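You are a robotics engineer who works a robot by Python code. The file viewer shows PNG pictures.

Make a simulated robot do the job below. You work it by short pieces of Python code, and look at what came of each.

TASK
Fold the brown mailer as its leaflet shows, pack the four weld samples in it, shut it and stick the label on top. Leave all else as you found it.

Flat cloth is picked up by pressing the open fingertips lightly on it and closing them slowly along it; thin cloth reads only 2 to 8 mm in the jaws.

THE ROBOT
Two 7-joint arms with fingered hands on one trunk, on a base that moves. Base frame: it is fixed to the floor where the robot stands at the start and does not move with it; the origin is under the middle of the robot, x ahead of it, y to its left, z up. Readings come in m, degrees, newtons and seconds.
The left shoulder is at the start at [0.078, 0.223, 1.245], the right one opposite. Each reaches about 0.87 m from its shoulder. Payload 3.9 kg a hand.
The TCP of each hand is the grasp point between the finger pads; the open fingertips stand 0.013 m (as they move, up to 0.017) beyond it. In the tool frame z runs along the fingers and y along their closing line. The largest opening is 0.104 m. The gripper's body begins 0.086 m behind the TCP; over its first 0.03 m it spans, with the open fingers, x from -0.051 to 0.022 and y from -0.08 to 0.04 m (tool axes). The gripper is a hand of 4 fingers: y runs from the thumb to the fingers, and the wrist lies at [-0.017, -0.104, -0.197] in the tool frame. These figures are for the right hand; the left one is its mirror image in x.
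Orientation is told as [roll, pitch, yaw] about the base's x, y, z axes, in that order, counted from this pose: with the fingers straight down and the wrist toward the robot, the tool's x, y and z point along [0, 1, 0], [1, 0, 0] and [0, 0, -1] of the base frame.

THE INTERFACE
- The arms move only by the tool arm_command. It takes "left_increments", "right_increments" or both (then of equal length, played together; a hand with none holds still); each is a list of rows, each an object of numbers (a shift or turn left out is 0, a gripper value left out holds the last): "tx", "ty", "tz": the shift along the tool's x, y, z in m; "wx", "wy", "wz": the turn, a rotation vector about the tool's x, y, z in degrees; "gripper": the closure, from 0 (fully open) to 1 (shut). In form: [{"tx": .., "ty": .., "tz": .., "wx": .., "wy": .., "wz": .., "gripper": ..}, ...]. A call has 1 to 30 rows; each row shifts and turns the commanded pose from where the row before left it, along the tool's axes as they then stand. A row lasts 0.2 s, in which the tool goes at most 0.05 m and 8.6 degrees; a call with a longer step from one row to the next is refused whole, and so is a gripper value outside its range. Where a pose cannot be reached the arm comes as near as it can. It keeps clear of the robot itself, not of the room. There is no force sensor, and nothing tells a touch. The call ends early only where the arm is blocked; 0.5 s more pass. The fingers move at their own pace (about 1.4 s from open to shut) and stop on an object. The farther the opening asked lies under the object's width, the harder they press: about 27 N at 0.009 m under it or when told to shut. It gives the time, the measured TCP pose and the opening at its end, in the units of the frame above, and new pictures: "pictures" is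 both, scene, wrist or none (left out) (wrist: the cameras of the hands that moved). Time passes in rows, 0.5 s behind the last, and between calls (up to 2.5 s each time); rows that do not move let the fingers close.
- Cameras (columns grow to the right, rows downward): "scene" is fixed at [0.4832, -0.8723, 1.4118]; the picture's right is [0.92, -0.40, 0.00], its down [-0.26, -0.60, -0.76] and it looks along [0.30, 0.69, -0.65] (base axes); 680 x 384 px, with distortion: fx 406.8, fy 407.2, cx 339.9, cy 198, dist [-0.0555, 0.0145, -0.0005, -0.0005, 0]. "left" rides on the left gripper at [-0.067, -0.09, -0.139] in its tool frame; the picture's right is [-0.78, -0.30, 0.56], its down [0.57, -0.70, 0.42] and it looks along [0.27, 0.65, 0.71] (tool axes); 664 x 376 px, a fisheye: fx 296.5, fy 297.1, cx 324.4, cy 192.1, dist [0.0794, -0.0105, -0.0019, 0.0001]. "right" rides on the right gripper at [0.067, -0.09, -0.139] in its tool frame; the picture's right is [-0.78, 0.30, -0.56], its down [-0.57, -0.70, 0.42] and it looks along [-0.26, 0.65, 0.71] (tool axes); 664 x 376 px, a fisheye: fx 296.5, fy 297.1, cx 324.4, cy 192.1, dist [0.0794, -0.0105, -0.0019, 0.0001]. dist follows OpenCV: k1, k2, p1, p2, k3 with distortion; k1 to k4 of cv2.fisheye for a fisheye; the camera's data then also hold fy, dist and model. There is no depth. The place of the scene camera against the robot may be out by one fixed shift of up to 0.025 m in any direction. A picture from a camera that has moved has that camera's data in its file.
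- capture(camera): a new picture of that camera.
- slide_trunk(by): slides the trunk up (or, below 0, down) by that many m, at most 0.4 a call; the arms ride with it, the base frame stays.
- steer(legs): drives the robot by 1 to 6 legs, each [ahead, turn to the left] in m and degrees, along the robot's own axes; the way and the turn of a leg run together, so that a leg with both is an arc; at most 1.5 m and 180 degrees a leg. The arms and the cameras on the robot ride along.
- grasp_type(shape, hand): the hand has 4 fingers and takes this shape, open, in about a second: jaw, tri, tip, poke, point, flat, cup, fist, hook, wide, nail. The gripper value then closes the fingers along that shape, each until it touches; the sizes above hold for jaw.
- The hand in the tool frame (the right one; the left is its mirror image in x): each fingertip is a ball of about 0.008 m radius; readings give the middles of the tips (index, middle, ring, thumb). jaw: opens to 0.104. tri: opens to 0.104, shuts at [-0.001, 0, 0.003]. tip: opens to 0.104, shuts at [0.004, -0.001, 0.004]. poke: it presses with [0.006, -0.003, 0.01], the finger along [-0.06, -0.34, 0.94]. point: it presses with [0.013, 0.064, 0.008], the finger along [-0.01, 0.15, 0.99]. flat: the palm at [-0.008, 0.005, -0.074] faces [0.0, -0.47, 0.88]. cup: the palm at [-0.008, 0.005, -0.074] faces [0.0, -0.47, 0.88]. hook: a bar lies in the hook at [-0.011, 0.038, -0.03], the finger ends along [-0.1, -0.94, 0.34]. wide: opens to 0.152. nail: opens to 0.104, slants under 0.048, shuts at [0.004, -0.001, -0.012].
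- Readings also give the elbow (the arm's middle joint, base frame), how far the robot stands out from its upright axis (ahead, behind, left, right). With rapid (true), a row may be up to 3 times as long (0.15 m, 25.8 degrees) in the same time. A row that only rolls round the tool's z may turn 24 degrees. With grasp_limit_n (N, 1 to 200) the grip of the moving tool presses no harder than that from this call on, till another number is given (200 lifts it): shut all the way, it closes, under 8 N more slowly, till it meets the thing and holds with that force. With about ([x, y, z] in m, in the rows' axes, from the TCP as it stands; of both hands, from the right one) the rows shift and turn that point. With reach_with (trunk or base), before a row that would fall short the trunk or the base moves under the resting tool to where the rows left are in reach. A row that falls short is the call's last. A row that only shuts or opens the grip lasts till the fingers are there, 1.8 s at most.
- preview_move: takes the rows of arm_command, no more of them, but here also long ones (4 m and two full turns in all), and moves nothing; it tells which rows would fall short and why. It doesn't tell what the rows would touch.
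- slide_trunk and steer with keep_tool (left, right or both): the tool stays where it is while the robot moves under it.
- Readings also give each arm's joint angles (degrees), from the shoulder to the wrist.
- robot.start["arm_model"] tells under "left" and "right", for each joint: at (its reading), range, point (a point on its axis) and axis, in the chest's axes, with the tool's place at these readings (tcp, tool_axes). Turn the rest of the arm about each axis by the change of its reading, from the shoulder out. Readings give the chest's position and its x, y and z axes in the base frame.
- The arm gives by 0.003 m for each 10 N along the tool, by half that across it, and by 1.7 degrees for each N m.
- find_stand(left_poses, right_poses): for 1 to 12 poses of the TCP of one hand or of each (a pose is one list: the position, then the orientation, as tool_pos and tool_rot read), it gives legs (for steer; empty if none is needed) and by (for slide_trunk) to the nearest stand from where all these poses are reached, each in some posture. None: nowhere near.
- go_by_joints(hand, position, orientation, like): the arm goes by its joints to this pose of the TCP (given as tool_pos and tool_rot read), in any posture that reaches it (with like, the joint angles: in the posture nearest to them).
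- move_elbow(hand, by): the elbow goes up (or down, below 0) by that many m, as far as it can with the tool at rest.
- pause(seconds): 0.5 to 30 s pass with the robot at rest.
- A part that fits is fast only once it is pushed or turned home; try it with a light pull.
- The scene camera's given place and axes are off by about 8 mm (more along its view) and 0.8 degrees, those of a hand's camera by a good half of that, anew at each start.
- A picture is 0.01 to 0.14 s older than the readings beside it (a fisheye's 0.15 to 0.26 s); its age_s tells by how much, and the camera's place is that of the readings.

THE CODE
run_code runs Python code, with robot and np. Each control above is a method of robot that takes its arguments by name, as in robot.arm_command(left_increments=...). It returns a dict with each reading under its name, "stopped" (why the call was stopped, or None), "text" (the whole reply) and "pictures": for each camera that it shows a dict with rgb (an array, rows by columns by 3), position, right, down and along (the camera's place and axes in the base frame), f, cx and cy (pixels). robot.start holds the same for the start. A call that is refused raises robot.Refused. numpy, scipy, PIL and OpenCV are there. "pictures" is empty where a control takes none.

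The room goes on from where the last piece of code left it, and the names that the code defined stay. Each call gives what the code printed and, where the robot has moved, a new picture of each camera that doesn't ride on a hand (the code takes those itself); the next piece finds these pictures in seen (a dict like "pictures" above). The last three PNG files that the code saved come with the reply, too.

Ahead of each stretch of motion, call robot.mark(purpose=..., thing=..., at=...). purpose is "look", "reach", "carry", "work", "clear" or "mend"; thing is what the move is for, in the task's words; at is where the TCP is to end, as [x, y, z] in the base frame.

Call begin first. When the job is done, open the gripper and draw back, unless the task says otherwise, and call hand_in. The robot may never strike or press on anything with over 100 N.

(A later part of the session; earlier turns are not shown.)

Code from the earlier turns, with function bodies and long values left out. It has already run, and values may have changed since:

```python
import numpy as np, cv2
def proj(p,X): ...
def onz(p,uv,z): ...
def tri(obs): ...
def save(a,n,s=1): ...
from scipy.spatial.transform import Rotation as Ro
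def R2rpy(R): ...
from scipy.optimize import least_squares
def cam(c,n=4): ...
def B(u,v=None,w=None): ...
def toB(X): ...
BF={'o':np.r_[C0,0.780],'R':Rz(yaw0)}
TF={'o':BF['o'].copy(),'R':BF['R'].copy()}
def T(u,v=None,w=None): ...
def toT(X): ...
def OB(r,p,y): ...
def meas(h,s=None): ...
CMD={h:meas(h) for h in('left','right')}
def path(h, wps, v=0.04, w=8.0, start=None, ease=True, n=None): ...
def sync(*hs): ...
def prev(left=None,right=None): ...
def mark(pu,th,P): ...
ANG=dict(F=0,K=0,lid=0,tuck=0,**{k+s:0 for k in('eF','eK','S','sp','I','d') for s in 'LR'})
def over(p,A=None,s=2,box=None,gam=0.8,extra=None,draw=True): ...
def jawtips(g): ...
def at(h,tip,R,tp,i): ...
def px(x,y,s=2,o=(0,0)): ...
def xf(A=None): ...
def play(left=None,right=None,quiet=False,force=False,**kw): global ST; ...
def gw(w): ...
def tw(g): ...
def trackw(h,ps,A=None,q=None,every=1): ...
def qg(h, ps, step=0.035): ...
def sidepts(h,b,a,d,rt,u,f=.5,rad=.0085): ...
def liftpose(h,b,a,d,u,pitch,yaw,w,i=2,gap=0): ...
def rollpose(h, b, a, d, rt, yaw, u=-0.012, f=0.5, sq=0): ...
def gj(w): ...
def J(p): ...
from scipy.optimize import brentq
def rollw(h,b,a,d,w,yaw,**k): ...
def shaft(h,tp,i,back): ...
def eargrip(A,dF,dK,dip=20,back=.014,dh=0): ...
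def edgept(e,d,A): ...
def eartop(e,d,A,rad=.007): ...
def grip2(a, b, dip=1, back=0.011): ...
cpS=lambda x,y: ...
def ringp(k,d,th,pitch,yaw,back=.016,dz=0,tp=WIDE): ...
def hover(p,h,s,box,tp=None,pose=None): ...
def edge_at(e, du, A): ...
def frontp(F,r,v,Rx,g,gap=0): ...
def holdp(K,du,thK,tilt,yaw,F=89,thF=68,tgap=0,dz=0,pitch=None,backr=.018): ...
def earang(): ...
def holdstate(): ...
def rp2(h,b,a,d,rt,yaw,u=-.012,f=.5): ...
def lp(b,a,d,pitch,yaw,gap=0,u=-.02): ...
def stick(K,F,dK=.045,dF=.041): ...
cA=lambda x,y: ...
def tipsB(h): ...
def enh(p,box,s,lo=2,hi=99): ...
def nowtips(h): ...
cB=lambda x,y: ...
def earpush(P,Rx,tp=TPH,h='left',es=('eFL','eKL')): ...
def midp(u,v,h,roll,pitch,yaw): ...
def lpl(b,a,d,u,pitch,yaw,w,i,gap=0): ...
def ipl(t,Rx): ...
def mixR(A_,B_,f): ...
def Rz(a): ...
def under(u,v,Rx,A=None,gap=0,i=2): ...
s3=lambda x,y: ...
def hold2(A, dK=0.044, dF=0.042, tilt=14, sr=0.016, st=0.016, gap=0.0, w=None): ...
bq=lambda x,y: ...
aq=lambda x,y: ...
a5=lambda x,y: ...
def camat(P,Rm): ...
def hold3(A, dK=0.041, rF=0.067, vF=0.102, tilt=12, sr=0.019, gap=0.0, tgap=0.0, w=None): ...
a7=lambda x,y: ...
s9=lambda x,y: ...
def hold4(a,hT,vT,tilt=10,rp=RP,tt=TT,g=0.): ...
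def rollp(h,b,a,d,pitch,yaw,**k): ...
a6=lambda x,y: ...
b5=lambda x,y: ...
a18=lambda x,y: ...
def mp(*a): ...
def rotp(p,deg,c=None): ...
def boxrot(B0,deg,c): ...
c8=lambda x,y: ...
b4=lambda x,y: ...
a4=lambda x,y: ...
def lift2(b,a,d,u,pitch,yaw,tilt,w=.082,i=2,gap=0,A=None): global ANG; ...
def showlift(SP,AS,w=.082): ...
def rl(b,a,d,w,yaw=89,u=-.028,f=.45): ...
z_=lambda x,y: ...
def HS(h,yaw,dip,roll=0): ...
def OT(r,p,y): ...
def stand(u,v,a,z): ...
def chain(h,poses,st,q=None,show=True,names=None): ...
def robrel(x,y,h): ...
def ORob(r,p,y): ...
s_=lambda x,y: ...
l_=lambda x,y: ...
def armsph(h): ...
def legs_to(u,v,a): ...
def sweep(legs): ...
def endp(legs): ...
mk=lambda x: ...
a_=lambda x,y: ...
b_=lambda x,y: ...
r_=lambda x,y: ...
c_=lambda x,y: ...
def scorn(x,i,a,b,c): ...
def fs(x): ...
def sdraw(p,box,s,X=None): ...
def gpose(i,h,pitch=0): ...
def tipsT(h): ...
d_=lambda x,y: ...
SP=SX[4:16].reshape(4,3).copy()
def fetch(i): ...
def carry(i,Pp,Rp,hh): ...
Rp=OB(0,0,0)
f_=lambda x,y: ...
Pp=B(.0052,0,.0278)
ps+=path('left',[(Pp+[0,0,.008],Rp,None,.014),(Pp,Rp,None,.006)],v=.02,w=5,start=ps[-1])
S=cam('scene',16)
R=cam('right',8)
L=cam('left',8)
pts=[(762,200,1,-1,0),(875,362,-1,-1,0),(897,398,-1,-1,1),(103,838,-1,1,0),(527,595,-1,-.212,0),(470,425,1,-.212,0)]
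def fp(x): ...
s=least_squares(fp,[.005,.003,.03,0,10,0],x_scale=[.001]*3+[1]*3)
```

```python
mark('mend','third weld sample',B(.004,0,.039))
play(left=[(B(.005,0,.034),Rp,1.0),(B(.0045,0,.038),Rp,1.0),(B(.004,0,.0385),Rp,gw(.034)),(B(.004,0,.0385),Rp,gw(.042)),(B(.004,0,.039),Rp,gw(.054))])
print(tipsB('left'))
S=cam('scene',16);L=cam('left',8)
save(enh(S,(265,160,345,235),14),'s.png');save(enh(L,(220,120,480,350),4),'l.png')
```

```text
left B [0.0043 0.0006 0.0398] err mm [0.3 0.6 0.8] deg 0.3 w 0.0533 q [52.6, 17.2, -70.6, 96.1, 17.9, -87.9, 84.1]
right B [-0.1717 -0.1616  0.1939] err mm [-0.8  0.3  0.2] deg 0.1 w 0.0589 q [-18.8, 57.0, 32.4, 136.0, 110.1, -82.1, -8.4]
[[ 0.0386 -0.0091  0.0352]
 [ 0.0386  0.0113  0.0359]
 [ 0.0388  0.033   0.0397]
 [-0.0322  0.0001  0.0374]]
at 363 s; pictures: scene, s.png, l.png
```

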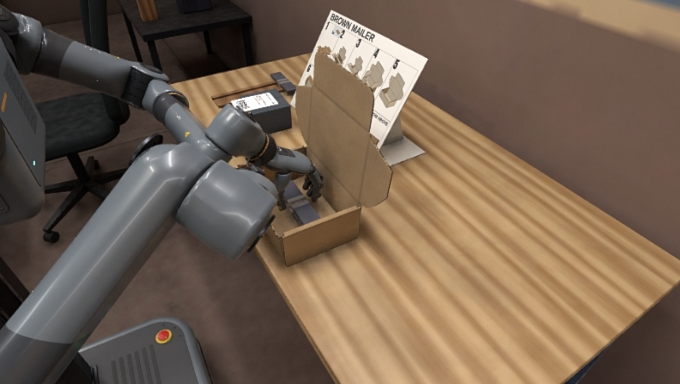

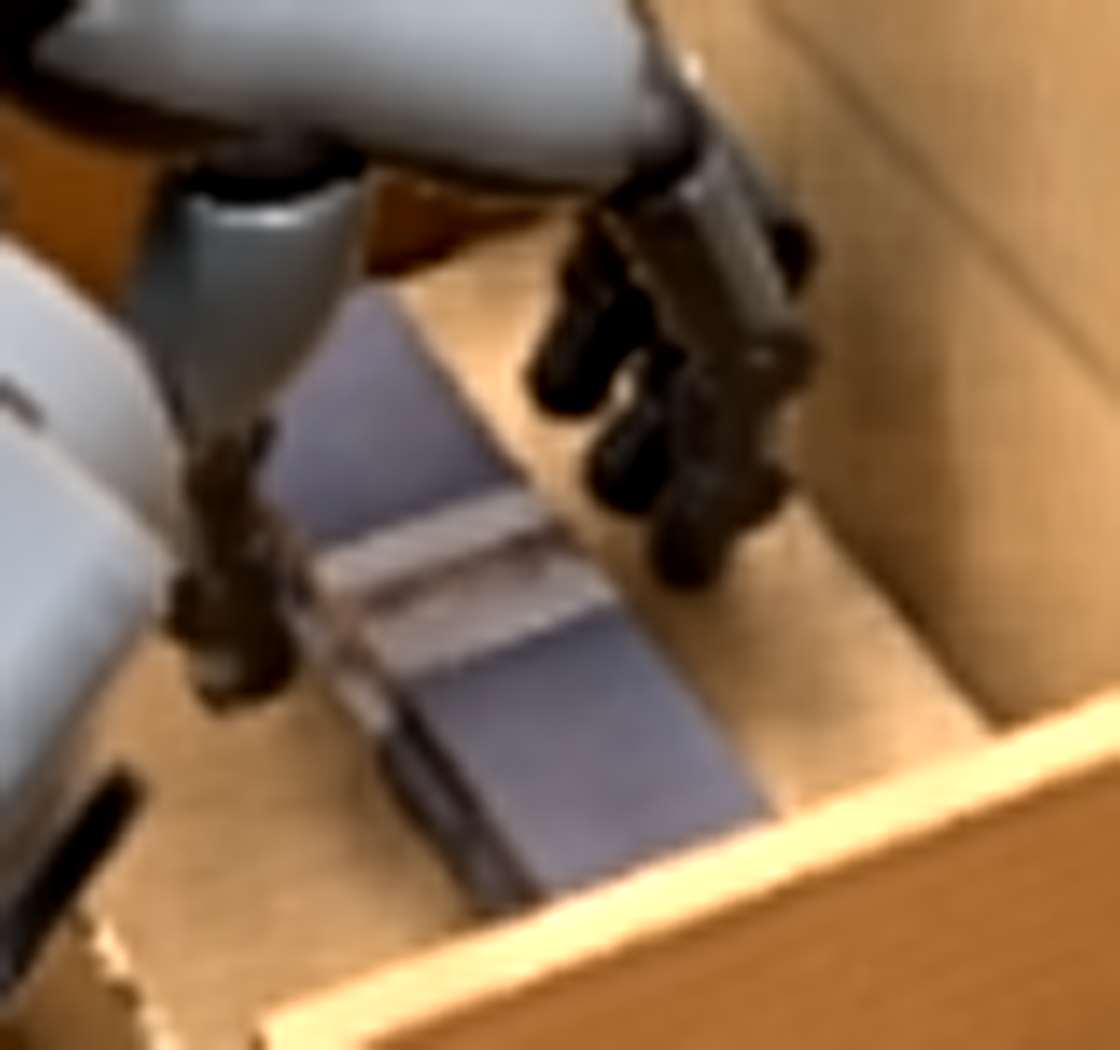

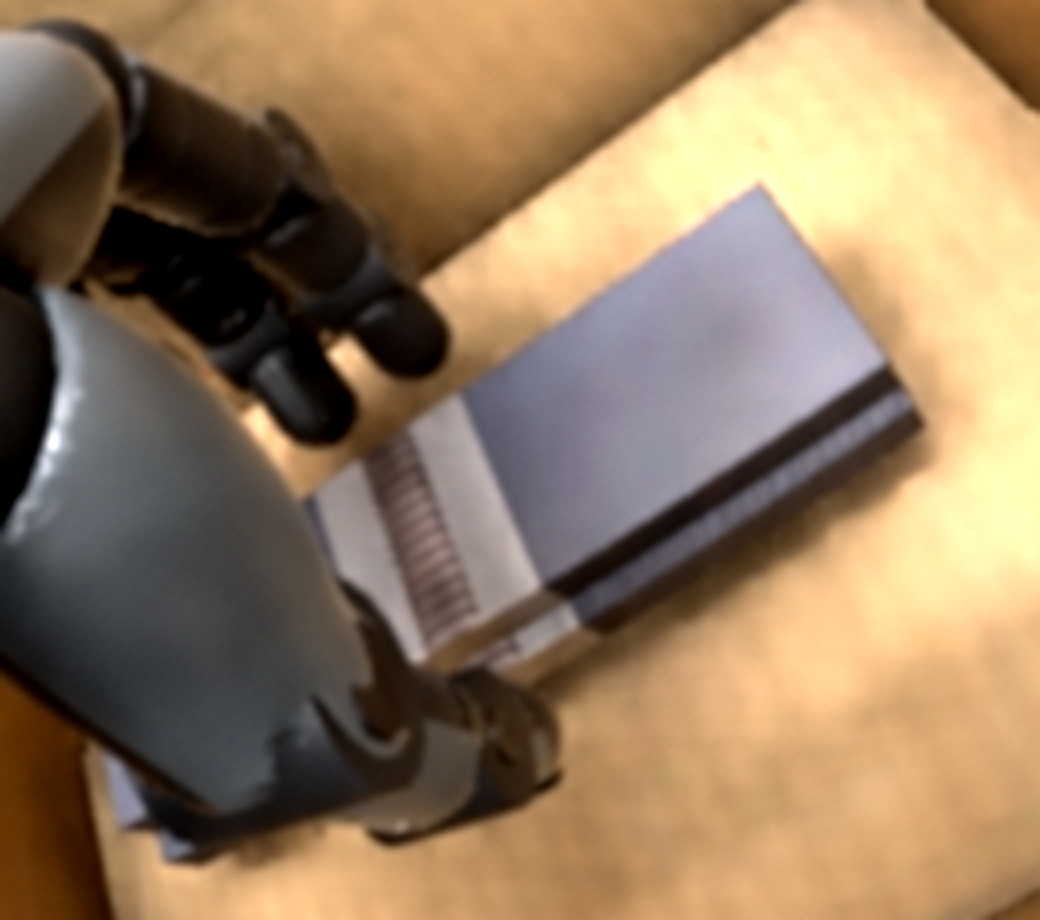

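```python
s_=lambda x,y:px(x,y,14,(265,160))
for nm,o in dict(bandNR=[(L,f_(545,585)),(S,s_(410,680))],bandFR=[(L,f_(462,392)),(S,s_(615,600))],bandFL=[(L,f_(312,495)),(S,s_(520,487))]).items():
    X,rs=tri(o);print(nm,np.round(toB(X),4),rs)
pts=[(760,183,1,-1,0),(887,362,-1,-1,0),(900,385,-1,-1,1),(120,826,-1,1,0),(545,585,-1,-.212,0),(462,392,1,-.212,0),(312,495,1,.212,0)]
s=least_squares(fp,[.005,.003,.03,0,0,0],x_scale=[.001]*3+[1]*3);print(s.x,np.round(s.fun,1))
```

```text
bandNR [-0.0106 -0.0102  0.0288] [array([-0.4, -0.4]), array([-0.1,  0.1])]
bandFR [ 0.0238 -0.0119  0.0322] [array([0.4, 0.3]), array([ 0.1, -0.1])]
bandFL [0.0229 0.0194 0.0328] [array([1.2, 0.8]), array([ 0.2, -0.4])]
[ 0.007   0.0047  0.0263  0.5814  1.4227 -0.1537] [-0.7  0.1 -0.1  0.   0.3  0.6 -0.2  1.1 -0.3 -0.  -0.1 -0.4  1.2 -1.4]
at 363 s; pictures: none, as the robot has not moved
```

```python
SP[3,0]=.1812
def fetch(i,hg=.0175):
    P0,R0=CMD['left'];b0=toB(P0);pt=0
    P,Rm=gpose(i,hg,pt);P=P-TF['R']@[.001,.0005,0]
    wp=[(B(b0[0],b0[1],b0[2]+.03),R0,None,.03),(B(0,.025,.125),OB(0,-2,0),gw(.056),.045),(B(-.003,.13,.14),OB(0,-4,0),None,.048),(T(-.04,.60,.14),OT(0,-4,0),None,.048),(T(.06,.745,.12),OT(0,-3,-2),None,.048),(T(SP[i,0]-.02,SP[i,1]-.003,.08),OT(0,pt-1,SP[i,2]),None,.042),(P+[0,0,.024],Rm,None,.028),(P,Rm,None,.011)]
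    return qg('left',path('left',wp,v=.04,w=6),step=.02)+[(P,Rm,1.0)]
ps=fetch(3);trackw('left',ps[12:-1],every=2);print(len(ps));prev(left=ps)
```

```text
0 [[0.06, 0.436, 0.137], [0.058, 0.479, 0.141], [-0.013, 0.443, 0.135]] [ 17.  94. -31. 127.  48. -50.  62.] e0.000 m17 
2 [[0.105, 0.518, 0.128], [0.104, 0.56, 0.132], [0.032, 0.526, 0.125]] [ 22.  90. -34. 110.  61. -44.  42.] e0.000 m34 
4 [[0.165, 0.562, 0.112], [0.164, 0.605, 0.116], [0.092, 0.571, 0.111]] [ 34.  78. -38.  89.  68. -47.  24.] e0.000 m55 
6 [[0.236, 0.582, 0.083], [0.236, 0.625, 0.087], [0.164, 0.592, 0.083]] [ 50.  60. -43.  58.  71. -49.   5.] e0.000 m55 
8 [[0.262, 0.585, 0.038], [0.262, 0.628, 0.042], [0.19, 0.595, 0.04]] [ 64.  42. -47.  21.  80. -45. -16.] e0.000 m18 
10 [[0.262, 0.585, 0.016], [0.262, 0.628, 0.02], [0.19, 0.595, 0.018]] [ 65.  40. -58.  16.  92. -42. -20.] e0.007 m13 table:8(#7)
11 [[0.262, 0.585, 0.013], [0.262, 0.628, 0.017], [0.19, 0.595, 0.016]] [ 65.  40. -58.  15.  93. -42. -20.] e0.008 m13 table:5(#7)
25
25 rows: left hand would fall short: row 22 (row 22: the arm is stretched; short by 0.014 m and 0.0 degrees; the last pose is in reach with the trunk moved by -0.05 m; with reach_with the robot looks for a place from which the rows are in reach)
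left fingertips at the last pose, as now bent (base frame): [[0.854, 0.37, 0.794], [0.851, 0.391, 0.794], [0.849, 0.412, 0.798], [0.783, 0.372, 0.795]]
at 363 s; pictures: scene
```

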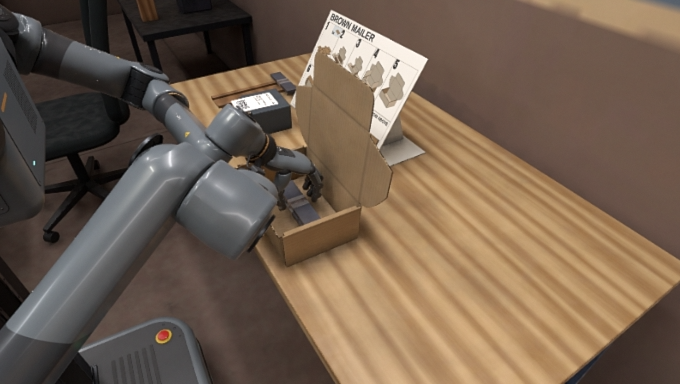

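```python
JO=jawtips(0);print(JO)
def onpanel(n,A,uu,v,rad=.0085,inner=False):
    X=xf(A)[n];return B(X[0]@[uu,v,(.003+rad-.0005) if inner else (.0005-rad)]+X[1])
def lidA(lam): return 180-lam-ANG['K']     # lid crease angle for a lid lam degrees above shut
def tuckR(tau,A={},s=.052,v=-.07,yaw=5,dip=25): return at('right',onpanel('tuck',{**A,'tuck':tau},.316+s,v),HS('right',yaw,dip),JO,2)
def flapP(h,al,lam,s,t,yaw,dip,tp=JO):
    n,sg=('dL',1) if h=='left' else('dR',-1);return at(h,onpanel(n,{'lid':lidA(lam),n:al},.162+s,sg*(.111+t)),HS(h,yaw,dip),tp,0)
def backL(lam,s=.095,v=.045,yaw=35,dip=15): return at('left',onpanel('lid',{'lid':lidA(lam)},.162+s,v,inner=True),HS('left',yaw,dip),JO,0)
def corner(lam,tau,dt,tp,v=-.02,yaw=8):
    # thumb on the tuck, fingers on the lid, with a fixed opening
    A={'lid':lidA(lam),'tuck':tau};Tt=onpanel('tuck',A,.316+dt,v);D=np.hypot(*(tp[0]-tp[3])[1:])
    df=brentq(lambda d:np.linalg.norm((onpanel('lid',A,.316-d,v)-Tt))-D,-.02,.15);Tf=onpanel('lid',A,.316-df,v);d=(Tf-Tt)@BF['R'];e=tp[0]-tp[3]
    pitch=-np.degrees(np.arctan2(d[2],d[0]))-np.degrees(np.arctan2(e[2],e[1]));Rm=OB(0,pitch,0)
    return at('right',Tt,Rm,tp,3),df,pitch
tpC=jawtips(gj(.07))
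for st_ in[(-.604,.325,-3.7,1.145),(-.574,.323,-3.7,1.145),(-.574,.323,-3.7,1.22),(-.574,.323,-12,1.22)]:
    st=stand(*st_);print(st_)
    chain('left',[(B(0,0,.15),OB(0,0,0)),backL(96),flapP('left',0,96,.108,.054,-10,20),flapP('left',100,96,.108,.04,0,25),flapP('left',100,45,.108,.04,0,32)],st)
    chain('right',[tuckR(0),tuckR(120),flapP('right',0,96,.108,.054,-10,20),flapP('right',100,96,.108,.04,0,25),flapP('right',100,45,.108,.04,0,32),corner(45,66,.045,tpC)[0],corner(22,105,.035,tpC)[0],(B(-.06,-.02,.09),OB(0,-20,0))],st)
```

```text
[[ 0.012  0.06   0.004]
 [-0.011  0.06   0.004]
 [-0.035  0.06   0.   ]
 [ 0.    -0.06   0.001]]
(-0.604, 0.325, -3.7, 1.145)
  0 [64, 21, -65, 104, 31, -98, 85] e0.000 m16 elbow T [-0.23  0.55  0.26]
  1 [13, 11, -48, 107, -40, -48, 137] e0.000 m20 elbow T [-0.43  0.57  0.09]
  2 [69, 77, -96, 109, 46, 20, 109] e0.000 m26 elbow T [-0.33  0.77  0.39]
  3 [21, 59, -41, 129, 35, -26, 98] e0.000 m15 elbow T [-0.4   0.77  0.22]
  4 [5, 57, -42, 136, 19, -31, 96] e0.000 m7 elbow T [-0.46  0.77  0.19]
  0 [23, 62, -7, 121, 81, -46, 68] e0.000 m10 elbow T [-0.45 -0.15  0.25]
  1 [2, 61, -1, 134, 77, -40, 67] e0.000 m10 elbow T [-0.53 -0.16  0.23]
  2 [17, 48, 6, 87, 112, -72, 14] e0.000 m16 elbow T [-0.45 -0.12  0.2 ]
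  3 [-2, 50, 8, 119, 96, -53, 34] e0.000 m25 elbow T [-0.54 -0.13  0.18]
  4 [-20, 47, 11, 130, 90, -51, 28] e0.000 m14 elbow T [-0.62 -0.11  0.18]
  5 [50, 61, -46, 131, 55, -93, 70] e0.000 m6 elbow T [-0.36 -0.13  0.3 ]
  6 [35, 65, -60, 138, 11, -78, 82] e0.000 m5 elbow T [-0.42 -0.15  0.27]
  7 [25, 64, -65, 139, -11, -75, 87] e0.000 m5 elbow T [-0.45 -0.15  0.24]
(-0.574, 0.323, -3.7, 1.145)
  0 [63, 21, -66, 110, 30, -102, 88] e0.000 m13 elbow T [-0.21  0.55  0.26]
  1 [10, 13, -52, 111, -42, -51, 138] e0.000 m17 elbow T [-0.41  0.58  0.09]
  2 [59, 81, -87, 116, 42, 16, 109] e0.000 m20 elbow T [-0.32  0.79  0.37]
  3 [15, 60, -39, 134, 31, -27, 100] e0.000 m10 elbow T [-0.39  0.77  0.22]
  4 [-1, 58, -42, 141, 14, -31, 97] e0.000 m3 elbow T [-0.46  0.77  0.19]
  0 [16, 64, -3, 127, 82, -44, 71] e0.000 m9 elbow T [-0.45 -0.16  0.25]
  1 [-6, 62, 4, 139, 77, -39, 67] e0.000 m4 elbow T [-0.53 -0.16  0.23]
  2 [11, 49, 9, 94, 113, -71, 15] e0.000 m10 elbow T [-0.46 -0.13  0.19]
  3 [-9, 50, 12, 124, 97, -52, 34] e0.000 m19 elbow T [-0.54 -0.13  0.18]
  4 [-26, 45, 14, 134, 91, -52, 26] e0.000 m9 elbow T [-0.62 -0.1   0.18]
  5 [47, 63, -44, 137, 56, -94, 73] e0.000 m1 elbow T [-0.34 -0.14  0.3 ]
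  6 [32, 67, -60, 143, 7, -80, 84] e0.004 m1 elbow T [-0.4  -0.15  0.27]
  7 [21, 65, -66, 143, -15, -77, 88] e0.007 m1 elbow T [-0.44 -0.15  0.24]
(-0.574, 0.323, -3.7, 1.22)
  0 [54, 19, -70, 105, 20, -96, 87] e0.000 m19 elbow T [-0.23  0.55  0.29]
  1 [0, 7, -47, 100, -56, -35, 144] e0.000 m23 elbow T [-0.47  0.55  0.15]
  2 [40, 70, -73, 104, 23, 18, 118] e0.000 m31 elbow T [-0.33  0.78  0.37]
  3 [13, 58, -48, 124, 18, -17, 104] e0.000 m19 elbow T [-0.4   0.76  0.28]
  4 [-3, 53, -47, 129, 5, -21, 98] e0.000 m14 elbow T [-0.47  0.76  0.25]
  0 [9, 56, -6, 126, 76, -43, 63] e0.000 m10 elbow T [-0.46 -0.14  0.28]
  1 [-9, 54, -3, 135, 73, -37, 57] e0.000 m8 elbow T [-0.55 -0.14  0.27]
  2 [10, 45, 5, 86, 113, -70, 6] e0.000 m15 elbow T [-0.45 -0.11  0.25]
  3 [-10, 45, 6, 118, 96, -51, 23] e0.000 m26 elbow T [-0.55 -0.11  0.24]
  4 [-25, 41, 7, 126, 90, -49, 15] e0.000 m18 elbow T [-0.63 -0.09  0.24]
  5 [32, 52, -44, 133, 37, -94, 66] e0.000 m6 elbow T [-0.37 -0.11  0.3 ]
  6 [17, 56, -57, 133, -7, -74, 77] e0.000 m8 elbow T [-0.44 -0.13  0.27]
  7 [7, 55, -61, 131, -27, -68, 84] e0.000 m11 elbow T [-0.49 -0.13  0.26]
(-0.574, 0.323, -12, 1.22)
  0 [50, 29, -67, 113, 19, -99, 90] e0.000 m16 elbow T [-0.2   0.55  0.29]
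  1 [-5, 12, -42, 106, -58, -37, 147] e0.000 m20 elbow T [-0.46  0.57  0.15]
  2 [18, 77, -53, 109, 16, 18, 121] e0.000 m27 elbow T [-0.33  0.78  0.37]
  3 [-3, 61, -35, 129, 13, -15, 108] e0.000 m15 elbow T [-0.4   0.76  0.29]
  4 [-18, 55, -36, 132, 0, -18, 101] e0.000 m11 elbow T [-0.47  0.76  0.26]
  0 [23, 50, -19, 120, 74, -44, 62] e0.000 m9 elbow T [-0.46 -0.14  0.28]
  1 [6, 52, -17, 130, 71, -38, 58] e0.000 m14 elbow T [-0.54 -0.14  0.26]
  2 [23, 41, -6, 80, 111, -70, 5] e0.000 m20 elbow T [-0.45 -0.11  0.25]
  3 [3, 45, -7, 113, 95, -50, 24] e0.000 m30 elbow T [-0.55 -0.12  0.24]
  4 [-13, 46, -6, 122, 89, -47, 18] e0.000 m21 elbow T [-0.63 -0.1   0.24]
  5 [42, 44, -52, 126, 38, -93, 65] e0.000 m11 elbow T [-0.38 -0.11  0.3 ]
  6 [28, 49, -66, 128, -4, -73, 76] e0.000 m14 elbow T [-0.45 -0.12  0.27]
  7 [19, 50, -69, 126, -23, -67, 82] e0.000 m16 elbow T [-0.5  -0.12  0.25]
at 363 s; pictures: none, as the robot has not moved
```

```python
P0,R0=CMD['left'];b0=toB(P0);Pg,Rg=gpose(3,.0172,-1)
wp=[(B(b0[0],b0[1],b0[2]+.03),R0,None,.03),(B(0,.025,.125),OB(0,-2,0),gw(.056),.045),(B(-.003,.13,.14),OB(0,-4,0),None,.048),(T(-.04,.60,.14),OT(0,-4,0),None,.048),(T(.06,.745,.125),OT(0,-3,-2),None,.048),(Pg+[0,0,.09],Rg,None,.04)]
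ps=qg('left',path('left',wp,v=.04,w=6),step=.02);trackw('left',ps[12:],every=2)
r=prev(left=ps+[(Pg+[0,0,.065],Rg,ps[-1][2])])
```

```text
0 [[0.064, 0.447, 0.137], [0.062, 0.489, 0.141], [-0.009, 0.453, 0.134]] [ 17.  95. -31. 125.  50. -48.  60.] e0.000 m18 
2 [[0.113, 0.528, 0.128], [0.112, 0.57, 0.132], [0.04, 0.536, 0.126]] [ 24.  89. -34. 107.  63. -44.  39.] e0.000 m37 
4 [[0.172, 0.566, 0.118], [0.172, 0.608, 0.122], [0.1, 0.575, 0.117]] [ 36.  77. -39.  87.  69. -48.  22.] e0.000 m57 
6 [[0.244, 0.584, 0.107], [0.243, 0.627, 0.111], [0.171, 0.594, 0.107]] [ 53.  60. -43.  56.  72. -51.   4.] e0.000 m53 
7 [[0.263, 0.586, 0.104], [0.263, 0.628, 0.108], [0.191, 0.596, 0.105]] [ 59.  53. -44.  42.  74. -51.  -3.] e0.000 m40 
21 rows: every row is in reach
left fingertips at the last pose, as now bent (base frame): [[0.855, 0.371, 0.859], [0.852, 0.391, 0.859], [0.85, 0.413, 0.863], [0.784, 0.372, 0.859]]
at 363 s; pictures: scene
```

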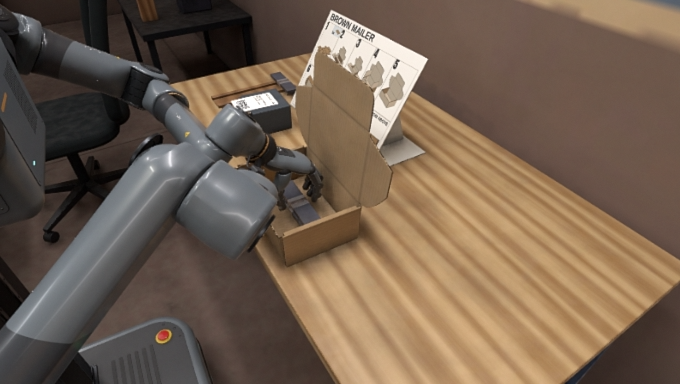

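```python
mark('reach','fourth weld sample',Pg)
play(left=ps,quiet=True)
ST=robot.slide_trunk(by=-.065);sync();print(ST['stopped'],ST['chest position'])
print(toT(meas('left')[0]),R2rpy(TF['R'].T@meas('left')[1]));print(tipsT('left'))
L=cam('left',8);save(sdraw(L,(240,120,480,340),5),'l.png')
```

```text
None [0.12, -0.1927, 1.0802]
[0.1815 0.7747 0.043 ] [ 0.1    -0.8    -2.4412]
[[0.2159 0.7637 0.039 ]
 [0.2167 0.7843 0.0396]
 [0.2189 0.8068 0.0432]
 [0.1449 0.7771 0.0397]]
at 369 s; pictures: scene, l.png
```

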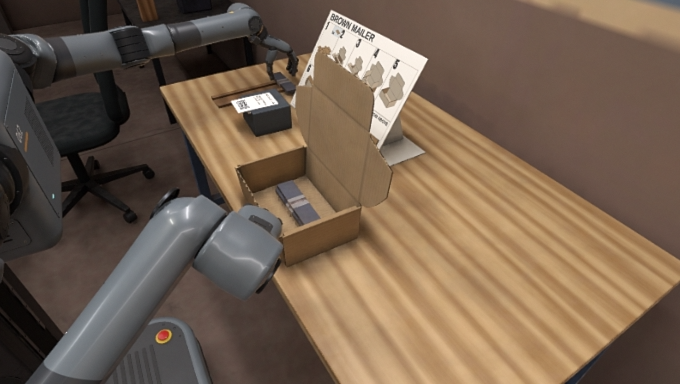

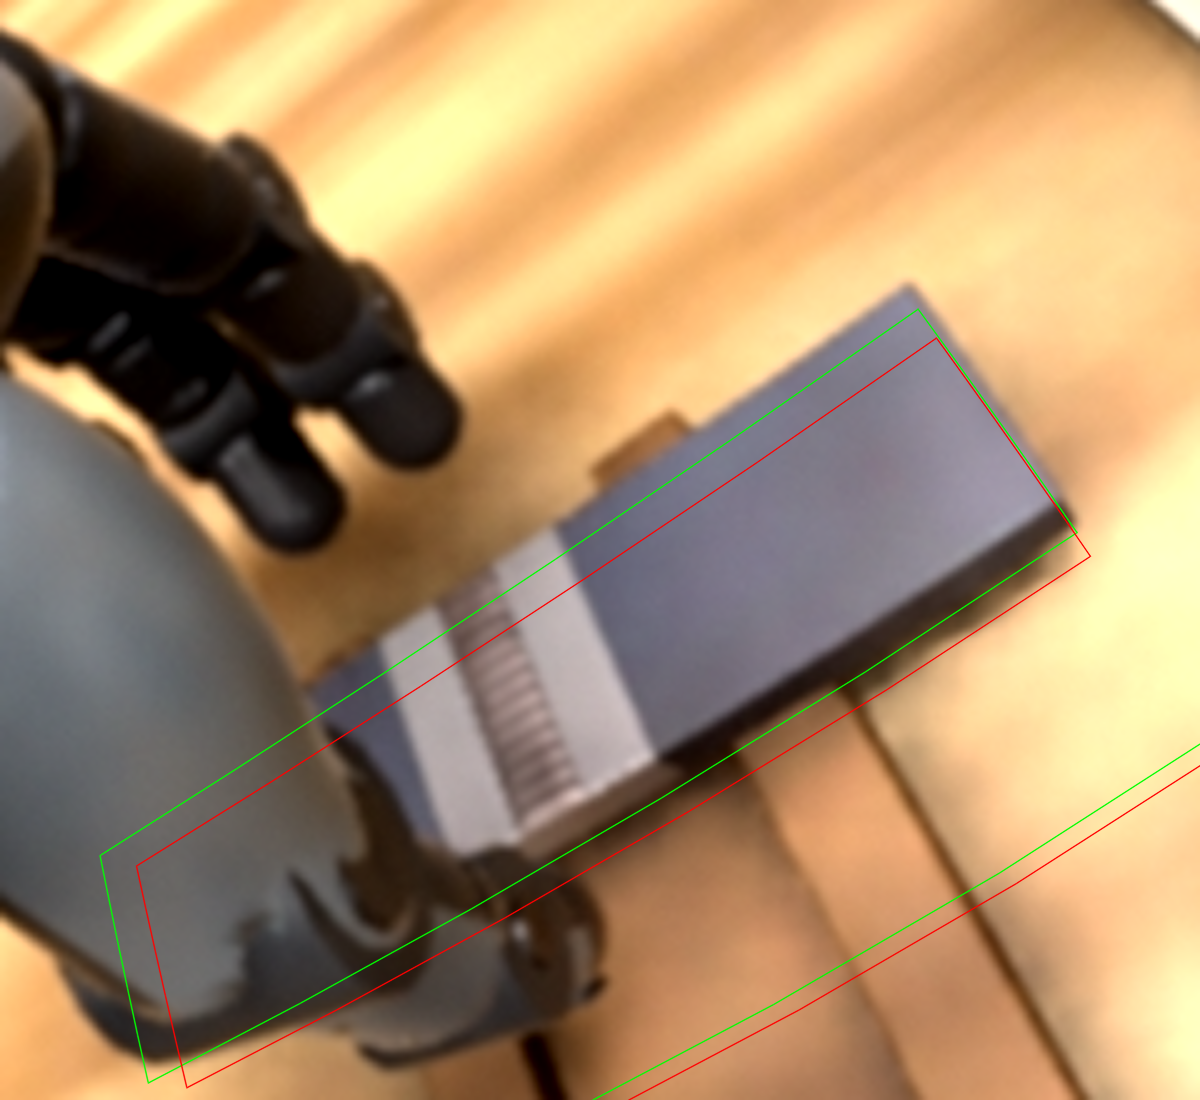

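```python
cc=np.array([toT(onz(L,d_(*p),.80))[0] for p in[(910,282),(1060,498),(657,755),(553,524),(378,640)]]);print(cc)
uc=(cc[2,0]+cc[3,0])/2+.015*np.sin(np.radians(2.7));print(uc)
Pg=T(uc,.7745,.0172);Rg=OT(-3,-1,-2.7)
ps=path('left',[(Pg+[0,0,.012],Rg,None),(Pg,Rg,None)],v=.012,w=5)+[(Pg,Rg,1.0)]
r=prev(left=ps)
```

```text
[[0.1982 0.6985 0.02  ]
 [0.1613 0.7008 0.02  ]
 [0.1645 0.7583 0.02  ]
 [0.2019 0.7564 0.02  ]
 [0.2036 0.7875 0.02  ]]
0.1838750397066671
5 rows: every row is in reach
left fingertips at the last pose, as now bent (base frame): [[0.858, 0.371, 0.793], [0.856, 0.392, 0.792], [0.855, 0.414, 0.795], [0.786, 0.373, 0.792]]
at 369 s; pictures: scene
```

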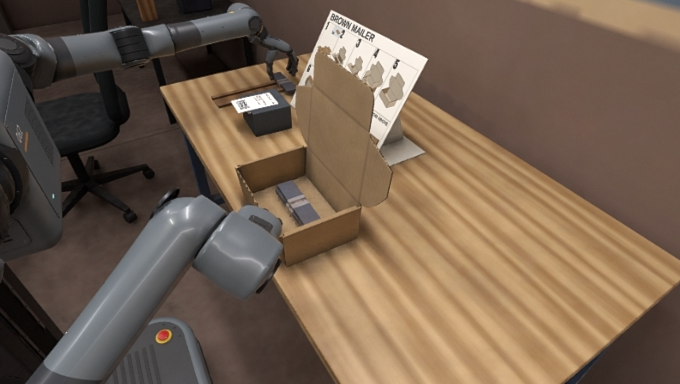

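```python
Pg=T(uc,.771,.0172);Rg=OT(-3,-1,-3.1)
ps=path('left',[(Pg+[0,0,.012],Rg,None),(Pg,Rg,None)],v=.012,w=5)+[(Pg,Rg,1.0)]
play(left=ps,grasp_limit_n=20)
print(toT(meas('left')[0]));print(tipsT('left'))
L=cam('left',8);save(enh(L,(220,120,480,350),4),'l.png');L4=L
```

```text
left B [0.2329 0.5929 0.018 ] err mm [ 3.1 -1.5  0.8] deg 0.7 w 0.0315 q [62.5, 45.4, -36.5, 27.0, 73.9, -50.8, -15.0]
right B [-0.1719 -0.1609  0.1281] err mm [-0.3  0.3 -2. ] deg 0.0 w 0.0589 q [-18.8, 57.0, 32.3, 135.9, 110.0, -82.1, -8.5]
[0.1869 0.7694 0.018 ]
[[0.2093 0.7586 0.0153]
 [0.2113 0.7785 0.0141]
 [0.217  0.799  0.0176]
 [0.1618 0.7722 0.0144]]
at 372 s; pictures: scene, l.png
```

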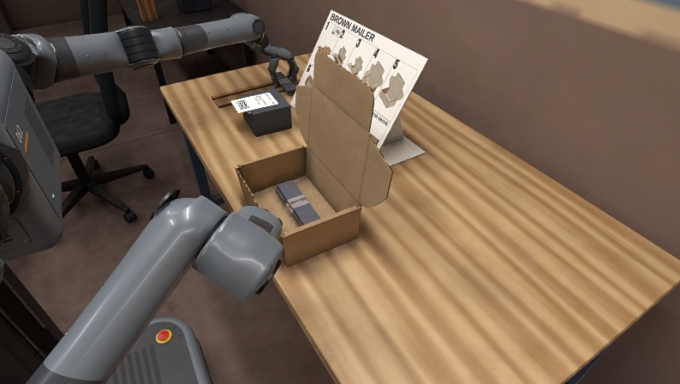

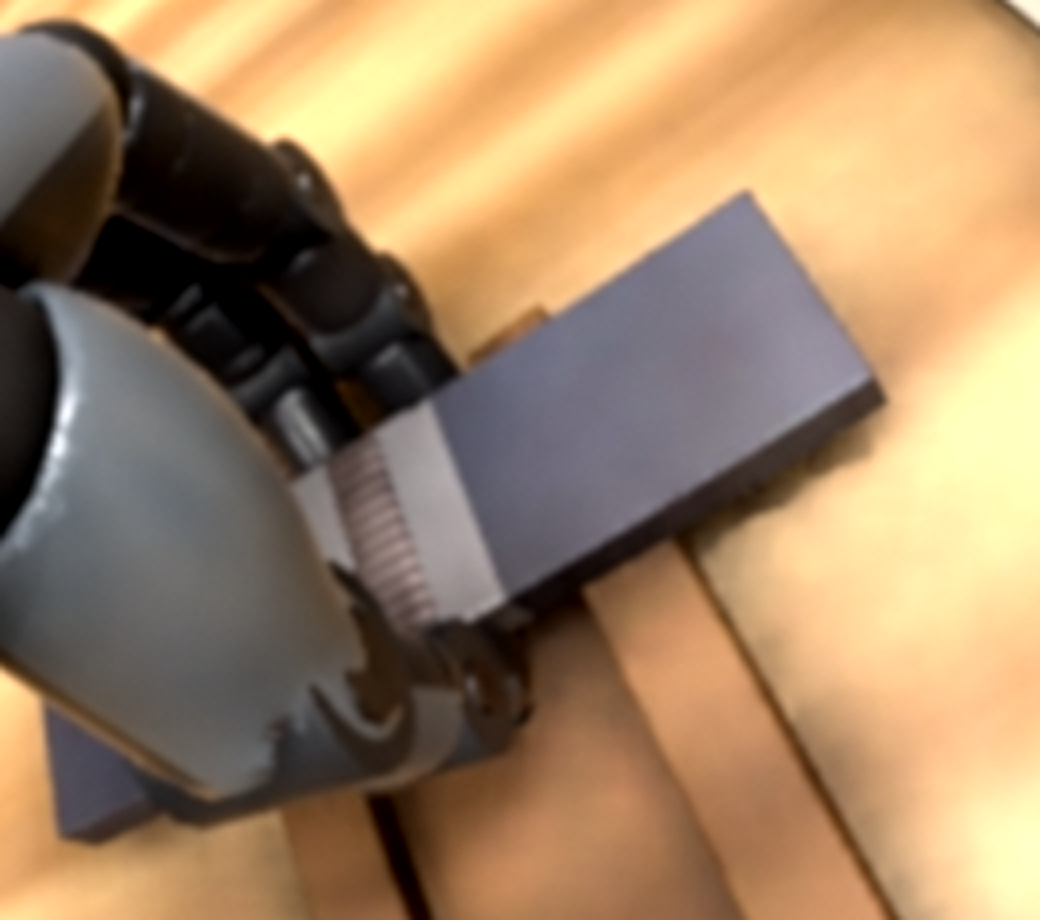

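```python
mark('carry','fourth weld sample',B(.006,0,.04))
P0,R0=CMD['left']
play(left=[(P0+TF['R']@[-.001*k,0,z],R0,1.0) for k,z in enumerate((.005,.015,.028))])
print(tipsT('left'))
L=cam('left',8);save(enh(L,(220,120,480,350),4),'l.png')
```

```text
left B [0.2304 0.5937 0.0457] err mm [ 2.6 -0.6  0.5] deg 0.3 w 0.0304 q [59.0, 47.2, -27.8, 35.8, 65.2, -56.2, -10.3]
right B [-0.1714 -0.1607  0.1298] err mm [ 0.3  0.6 -0.3] deg 0.0 w 0.0589 q [-18.9, 56.9, 32.1, 135.9, 109.9, -82.0, -8.6]
[[0.2068 0.7595 0.0429]
 [0.2077 0.7806 0.041 ]
 [0.2113 0.8001 0.0441]
 [0.1588 0.7712 0.0417]]
at 373 s; pictures: scene, l.png
```

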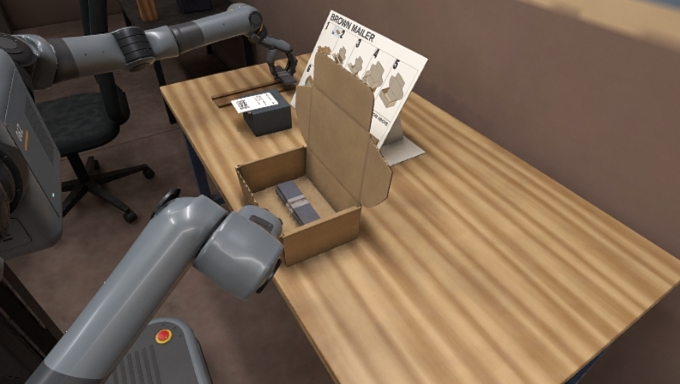

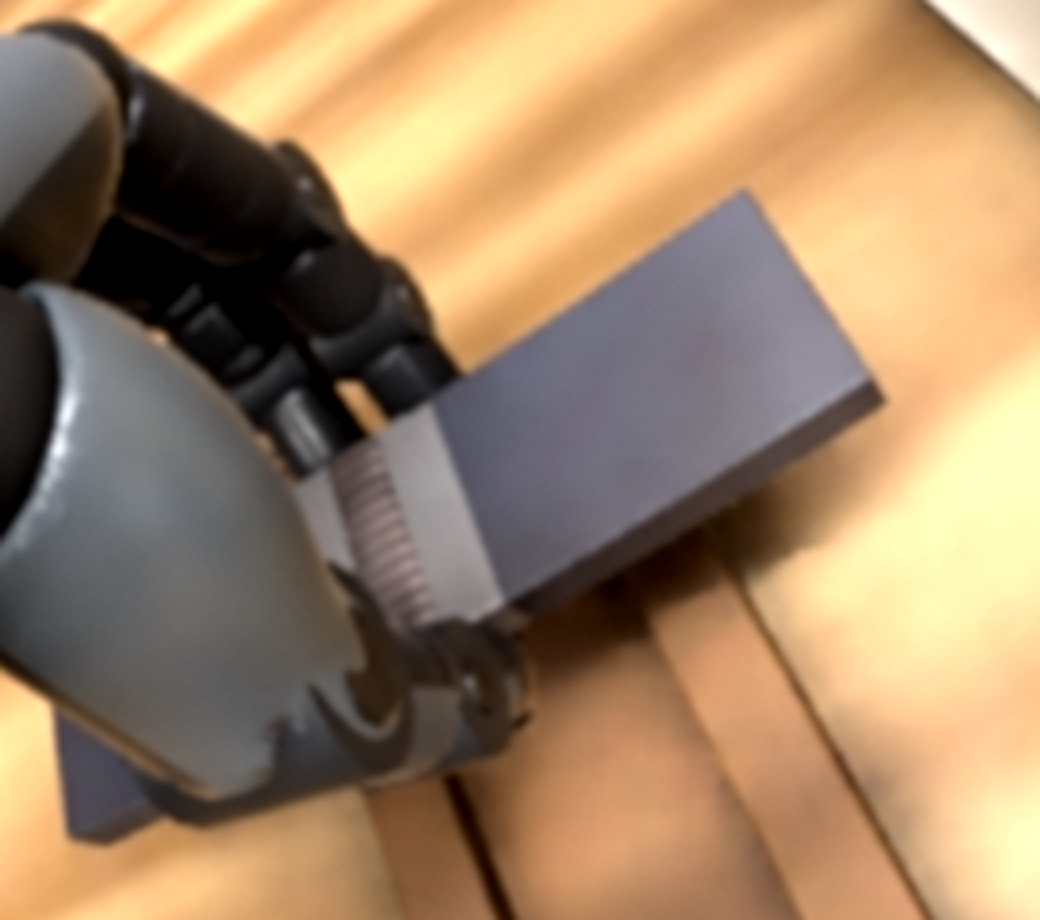

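```python
ST=robot.slide_trunk(by=.11);sync();print(ST['stopped'],ST['chest position'],ST['left_gripper_width'],toT(meas('left')[0]))
Rp=OB(-3,-1,0)
wp=[(T(.06,.75,.15),OT(-3,-3,-2),None,.042),(T(-.05,.60,.148),OT(-3,-4,-2),None,.045),(B(-.005,.10,.143),OB(-3,-3,0),None,.045),(B(.007,.012,.118),OB(-3,-1,0),None,.035),(B(.008,.001,.066),Rp,None,.025)]
ps=path('left',wp,v=.04,w=6);trackw('left',[(p[0],p[1],gw(.036)) for p in ps],every=4)
play(left=ps)
print(tipsB('left'))
L=cam('left',8);save(enh(L,(220,120,480,350),4),'l.png')
```

```text
None [0.1207, -0.1924, 1.1887] 0.01 [0.1834 0.7675 0.1541]
0 [[0.233, 0.58, 0.15], [0.234, 0.621, 0.152], [0.181, 0.589, 0.15]] [ 49.  53. -25.  53.  63. -58.  -2.] e0.000 m51 
4 [[0.092, 0.528, 0.147], [0.091, 0.569, 0.149], [0.039, 0.536, 0.145]] [  8.  71. -10. 106.  57. -55.  27.] e0.000 m38 
8 [[0.027, 0.366, 0.146], [0.026, 0.407, 0.148], [-0.026, 0.374, 0.143]] [  6.  68. -21. 131.  34. -66.  55.] e0.000 m13 
12 [[0.019, 0.189, 0.144], [0.019, 0.23, 0.145], [-0.033, 0.198, 0.142]] [ 31.  47. -49. 128.  18. -86.  70.] e0.000 m15 
16 [[0.028, 0.032, 0.13], [0.028, 0.072, 0.132], [-0.024, 0.041, 0.13]] [ 50.  25. -65. 109.  18. -91.  83.] e0.000 m23 
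20 [[0.034, -0.008, 0.063], [0.034, 0.033, 0.065], [-0.019, 0.001, 0.063]] [ 53.  19. -74.  96.  17. -83.  89.] e0.000 m32 
left B [0.0063 0.0054 0.0668] err mm [-1.7  4.4  0.8] deg 0.3 w 0.0001 q [41.5, 12.8, -63.2, 94.5, 6.6, -85.4, 76.5]
right B [-0.1713 -0.1622  0.2392] err mm [0.  0.  0.4] deg 0.0 w 0.0589 q [-18.7, 56.8, 32.5, 136.0, 110.1, -82.4, -8.3]
[[ 0.0109 -0.0018  0.0645]
 [ 0.0102  0.0167  0.0634]
 [ 0.011   0.036   0.0649]
 [ 0.0043  0.0067  0.0663]]
at 380 s; pictures: scene, l.png
```

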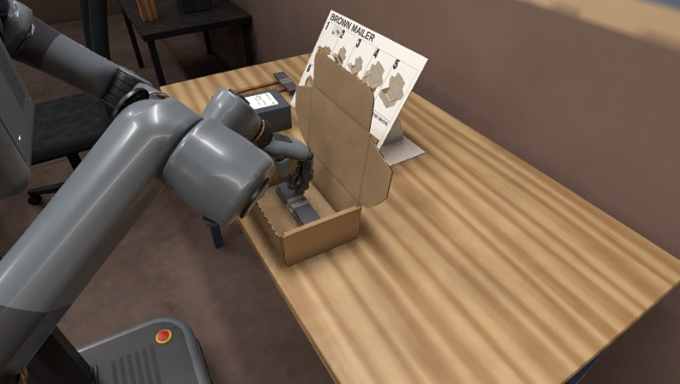

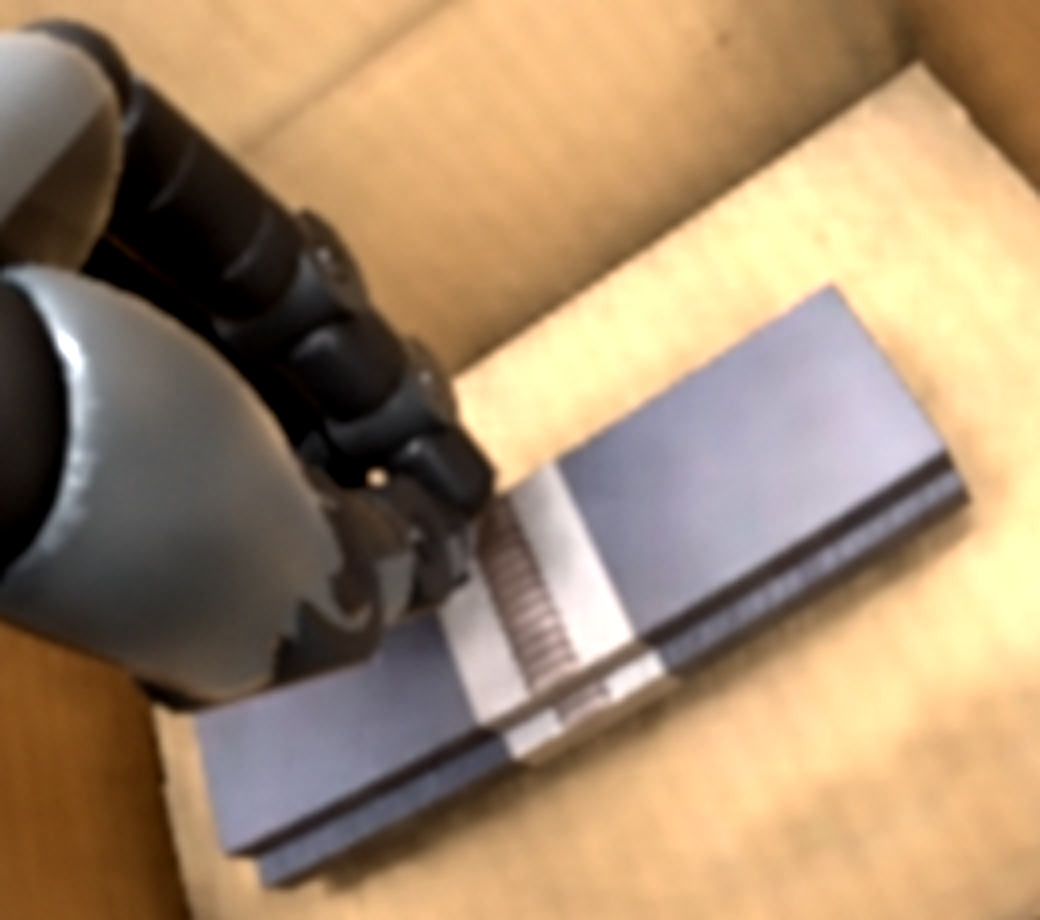

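```python
S=cam('scene',16);R=cam('right',16)
save(sdraw(S,(195,60,315,140),11),'s.png');save(sdraw(R,(220,50,345,130),10),'r.png');save(over(S,draw=False),'s2.png')
```

```text
at 380 s; pictures: s.png, r.png, s2.png
```

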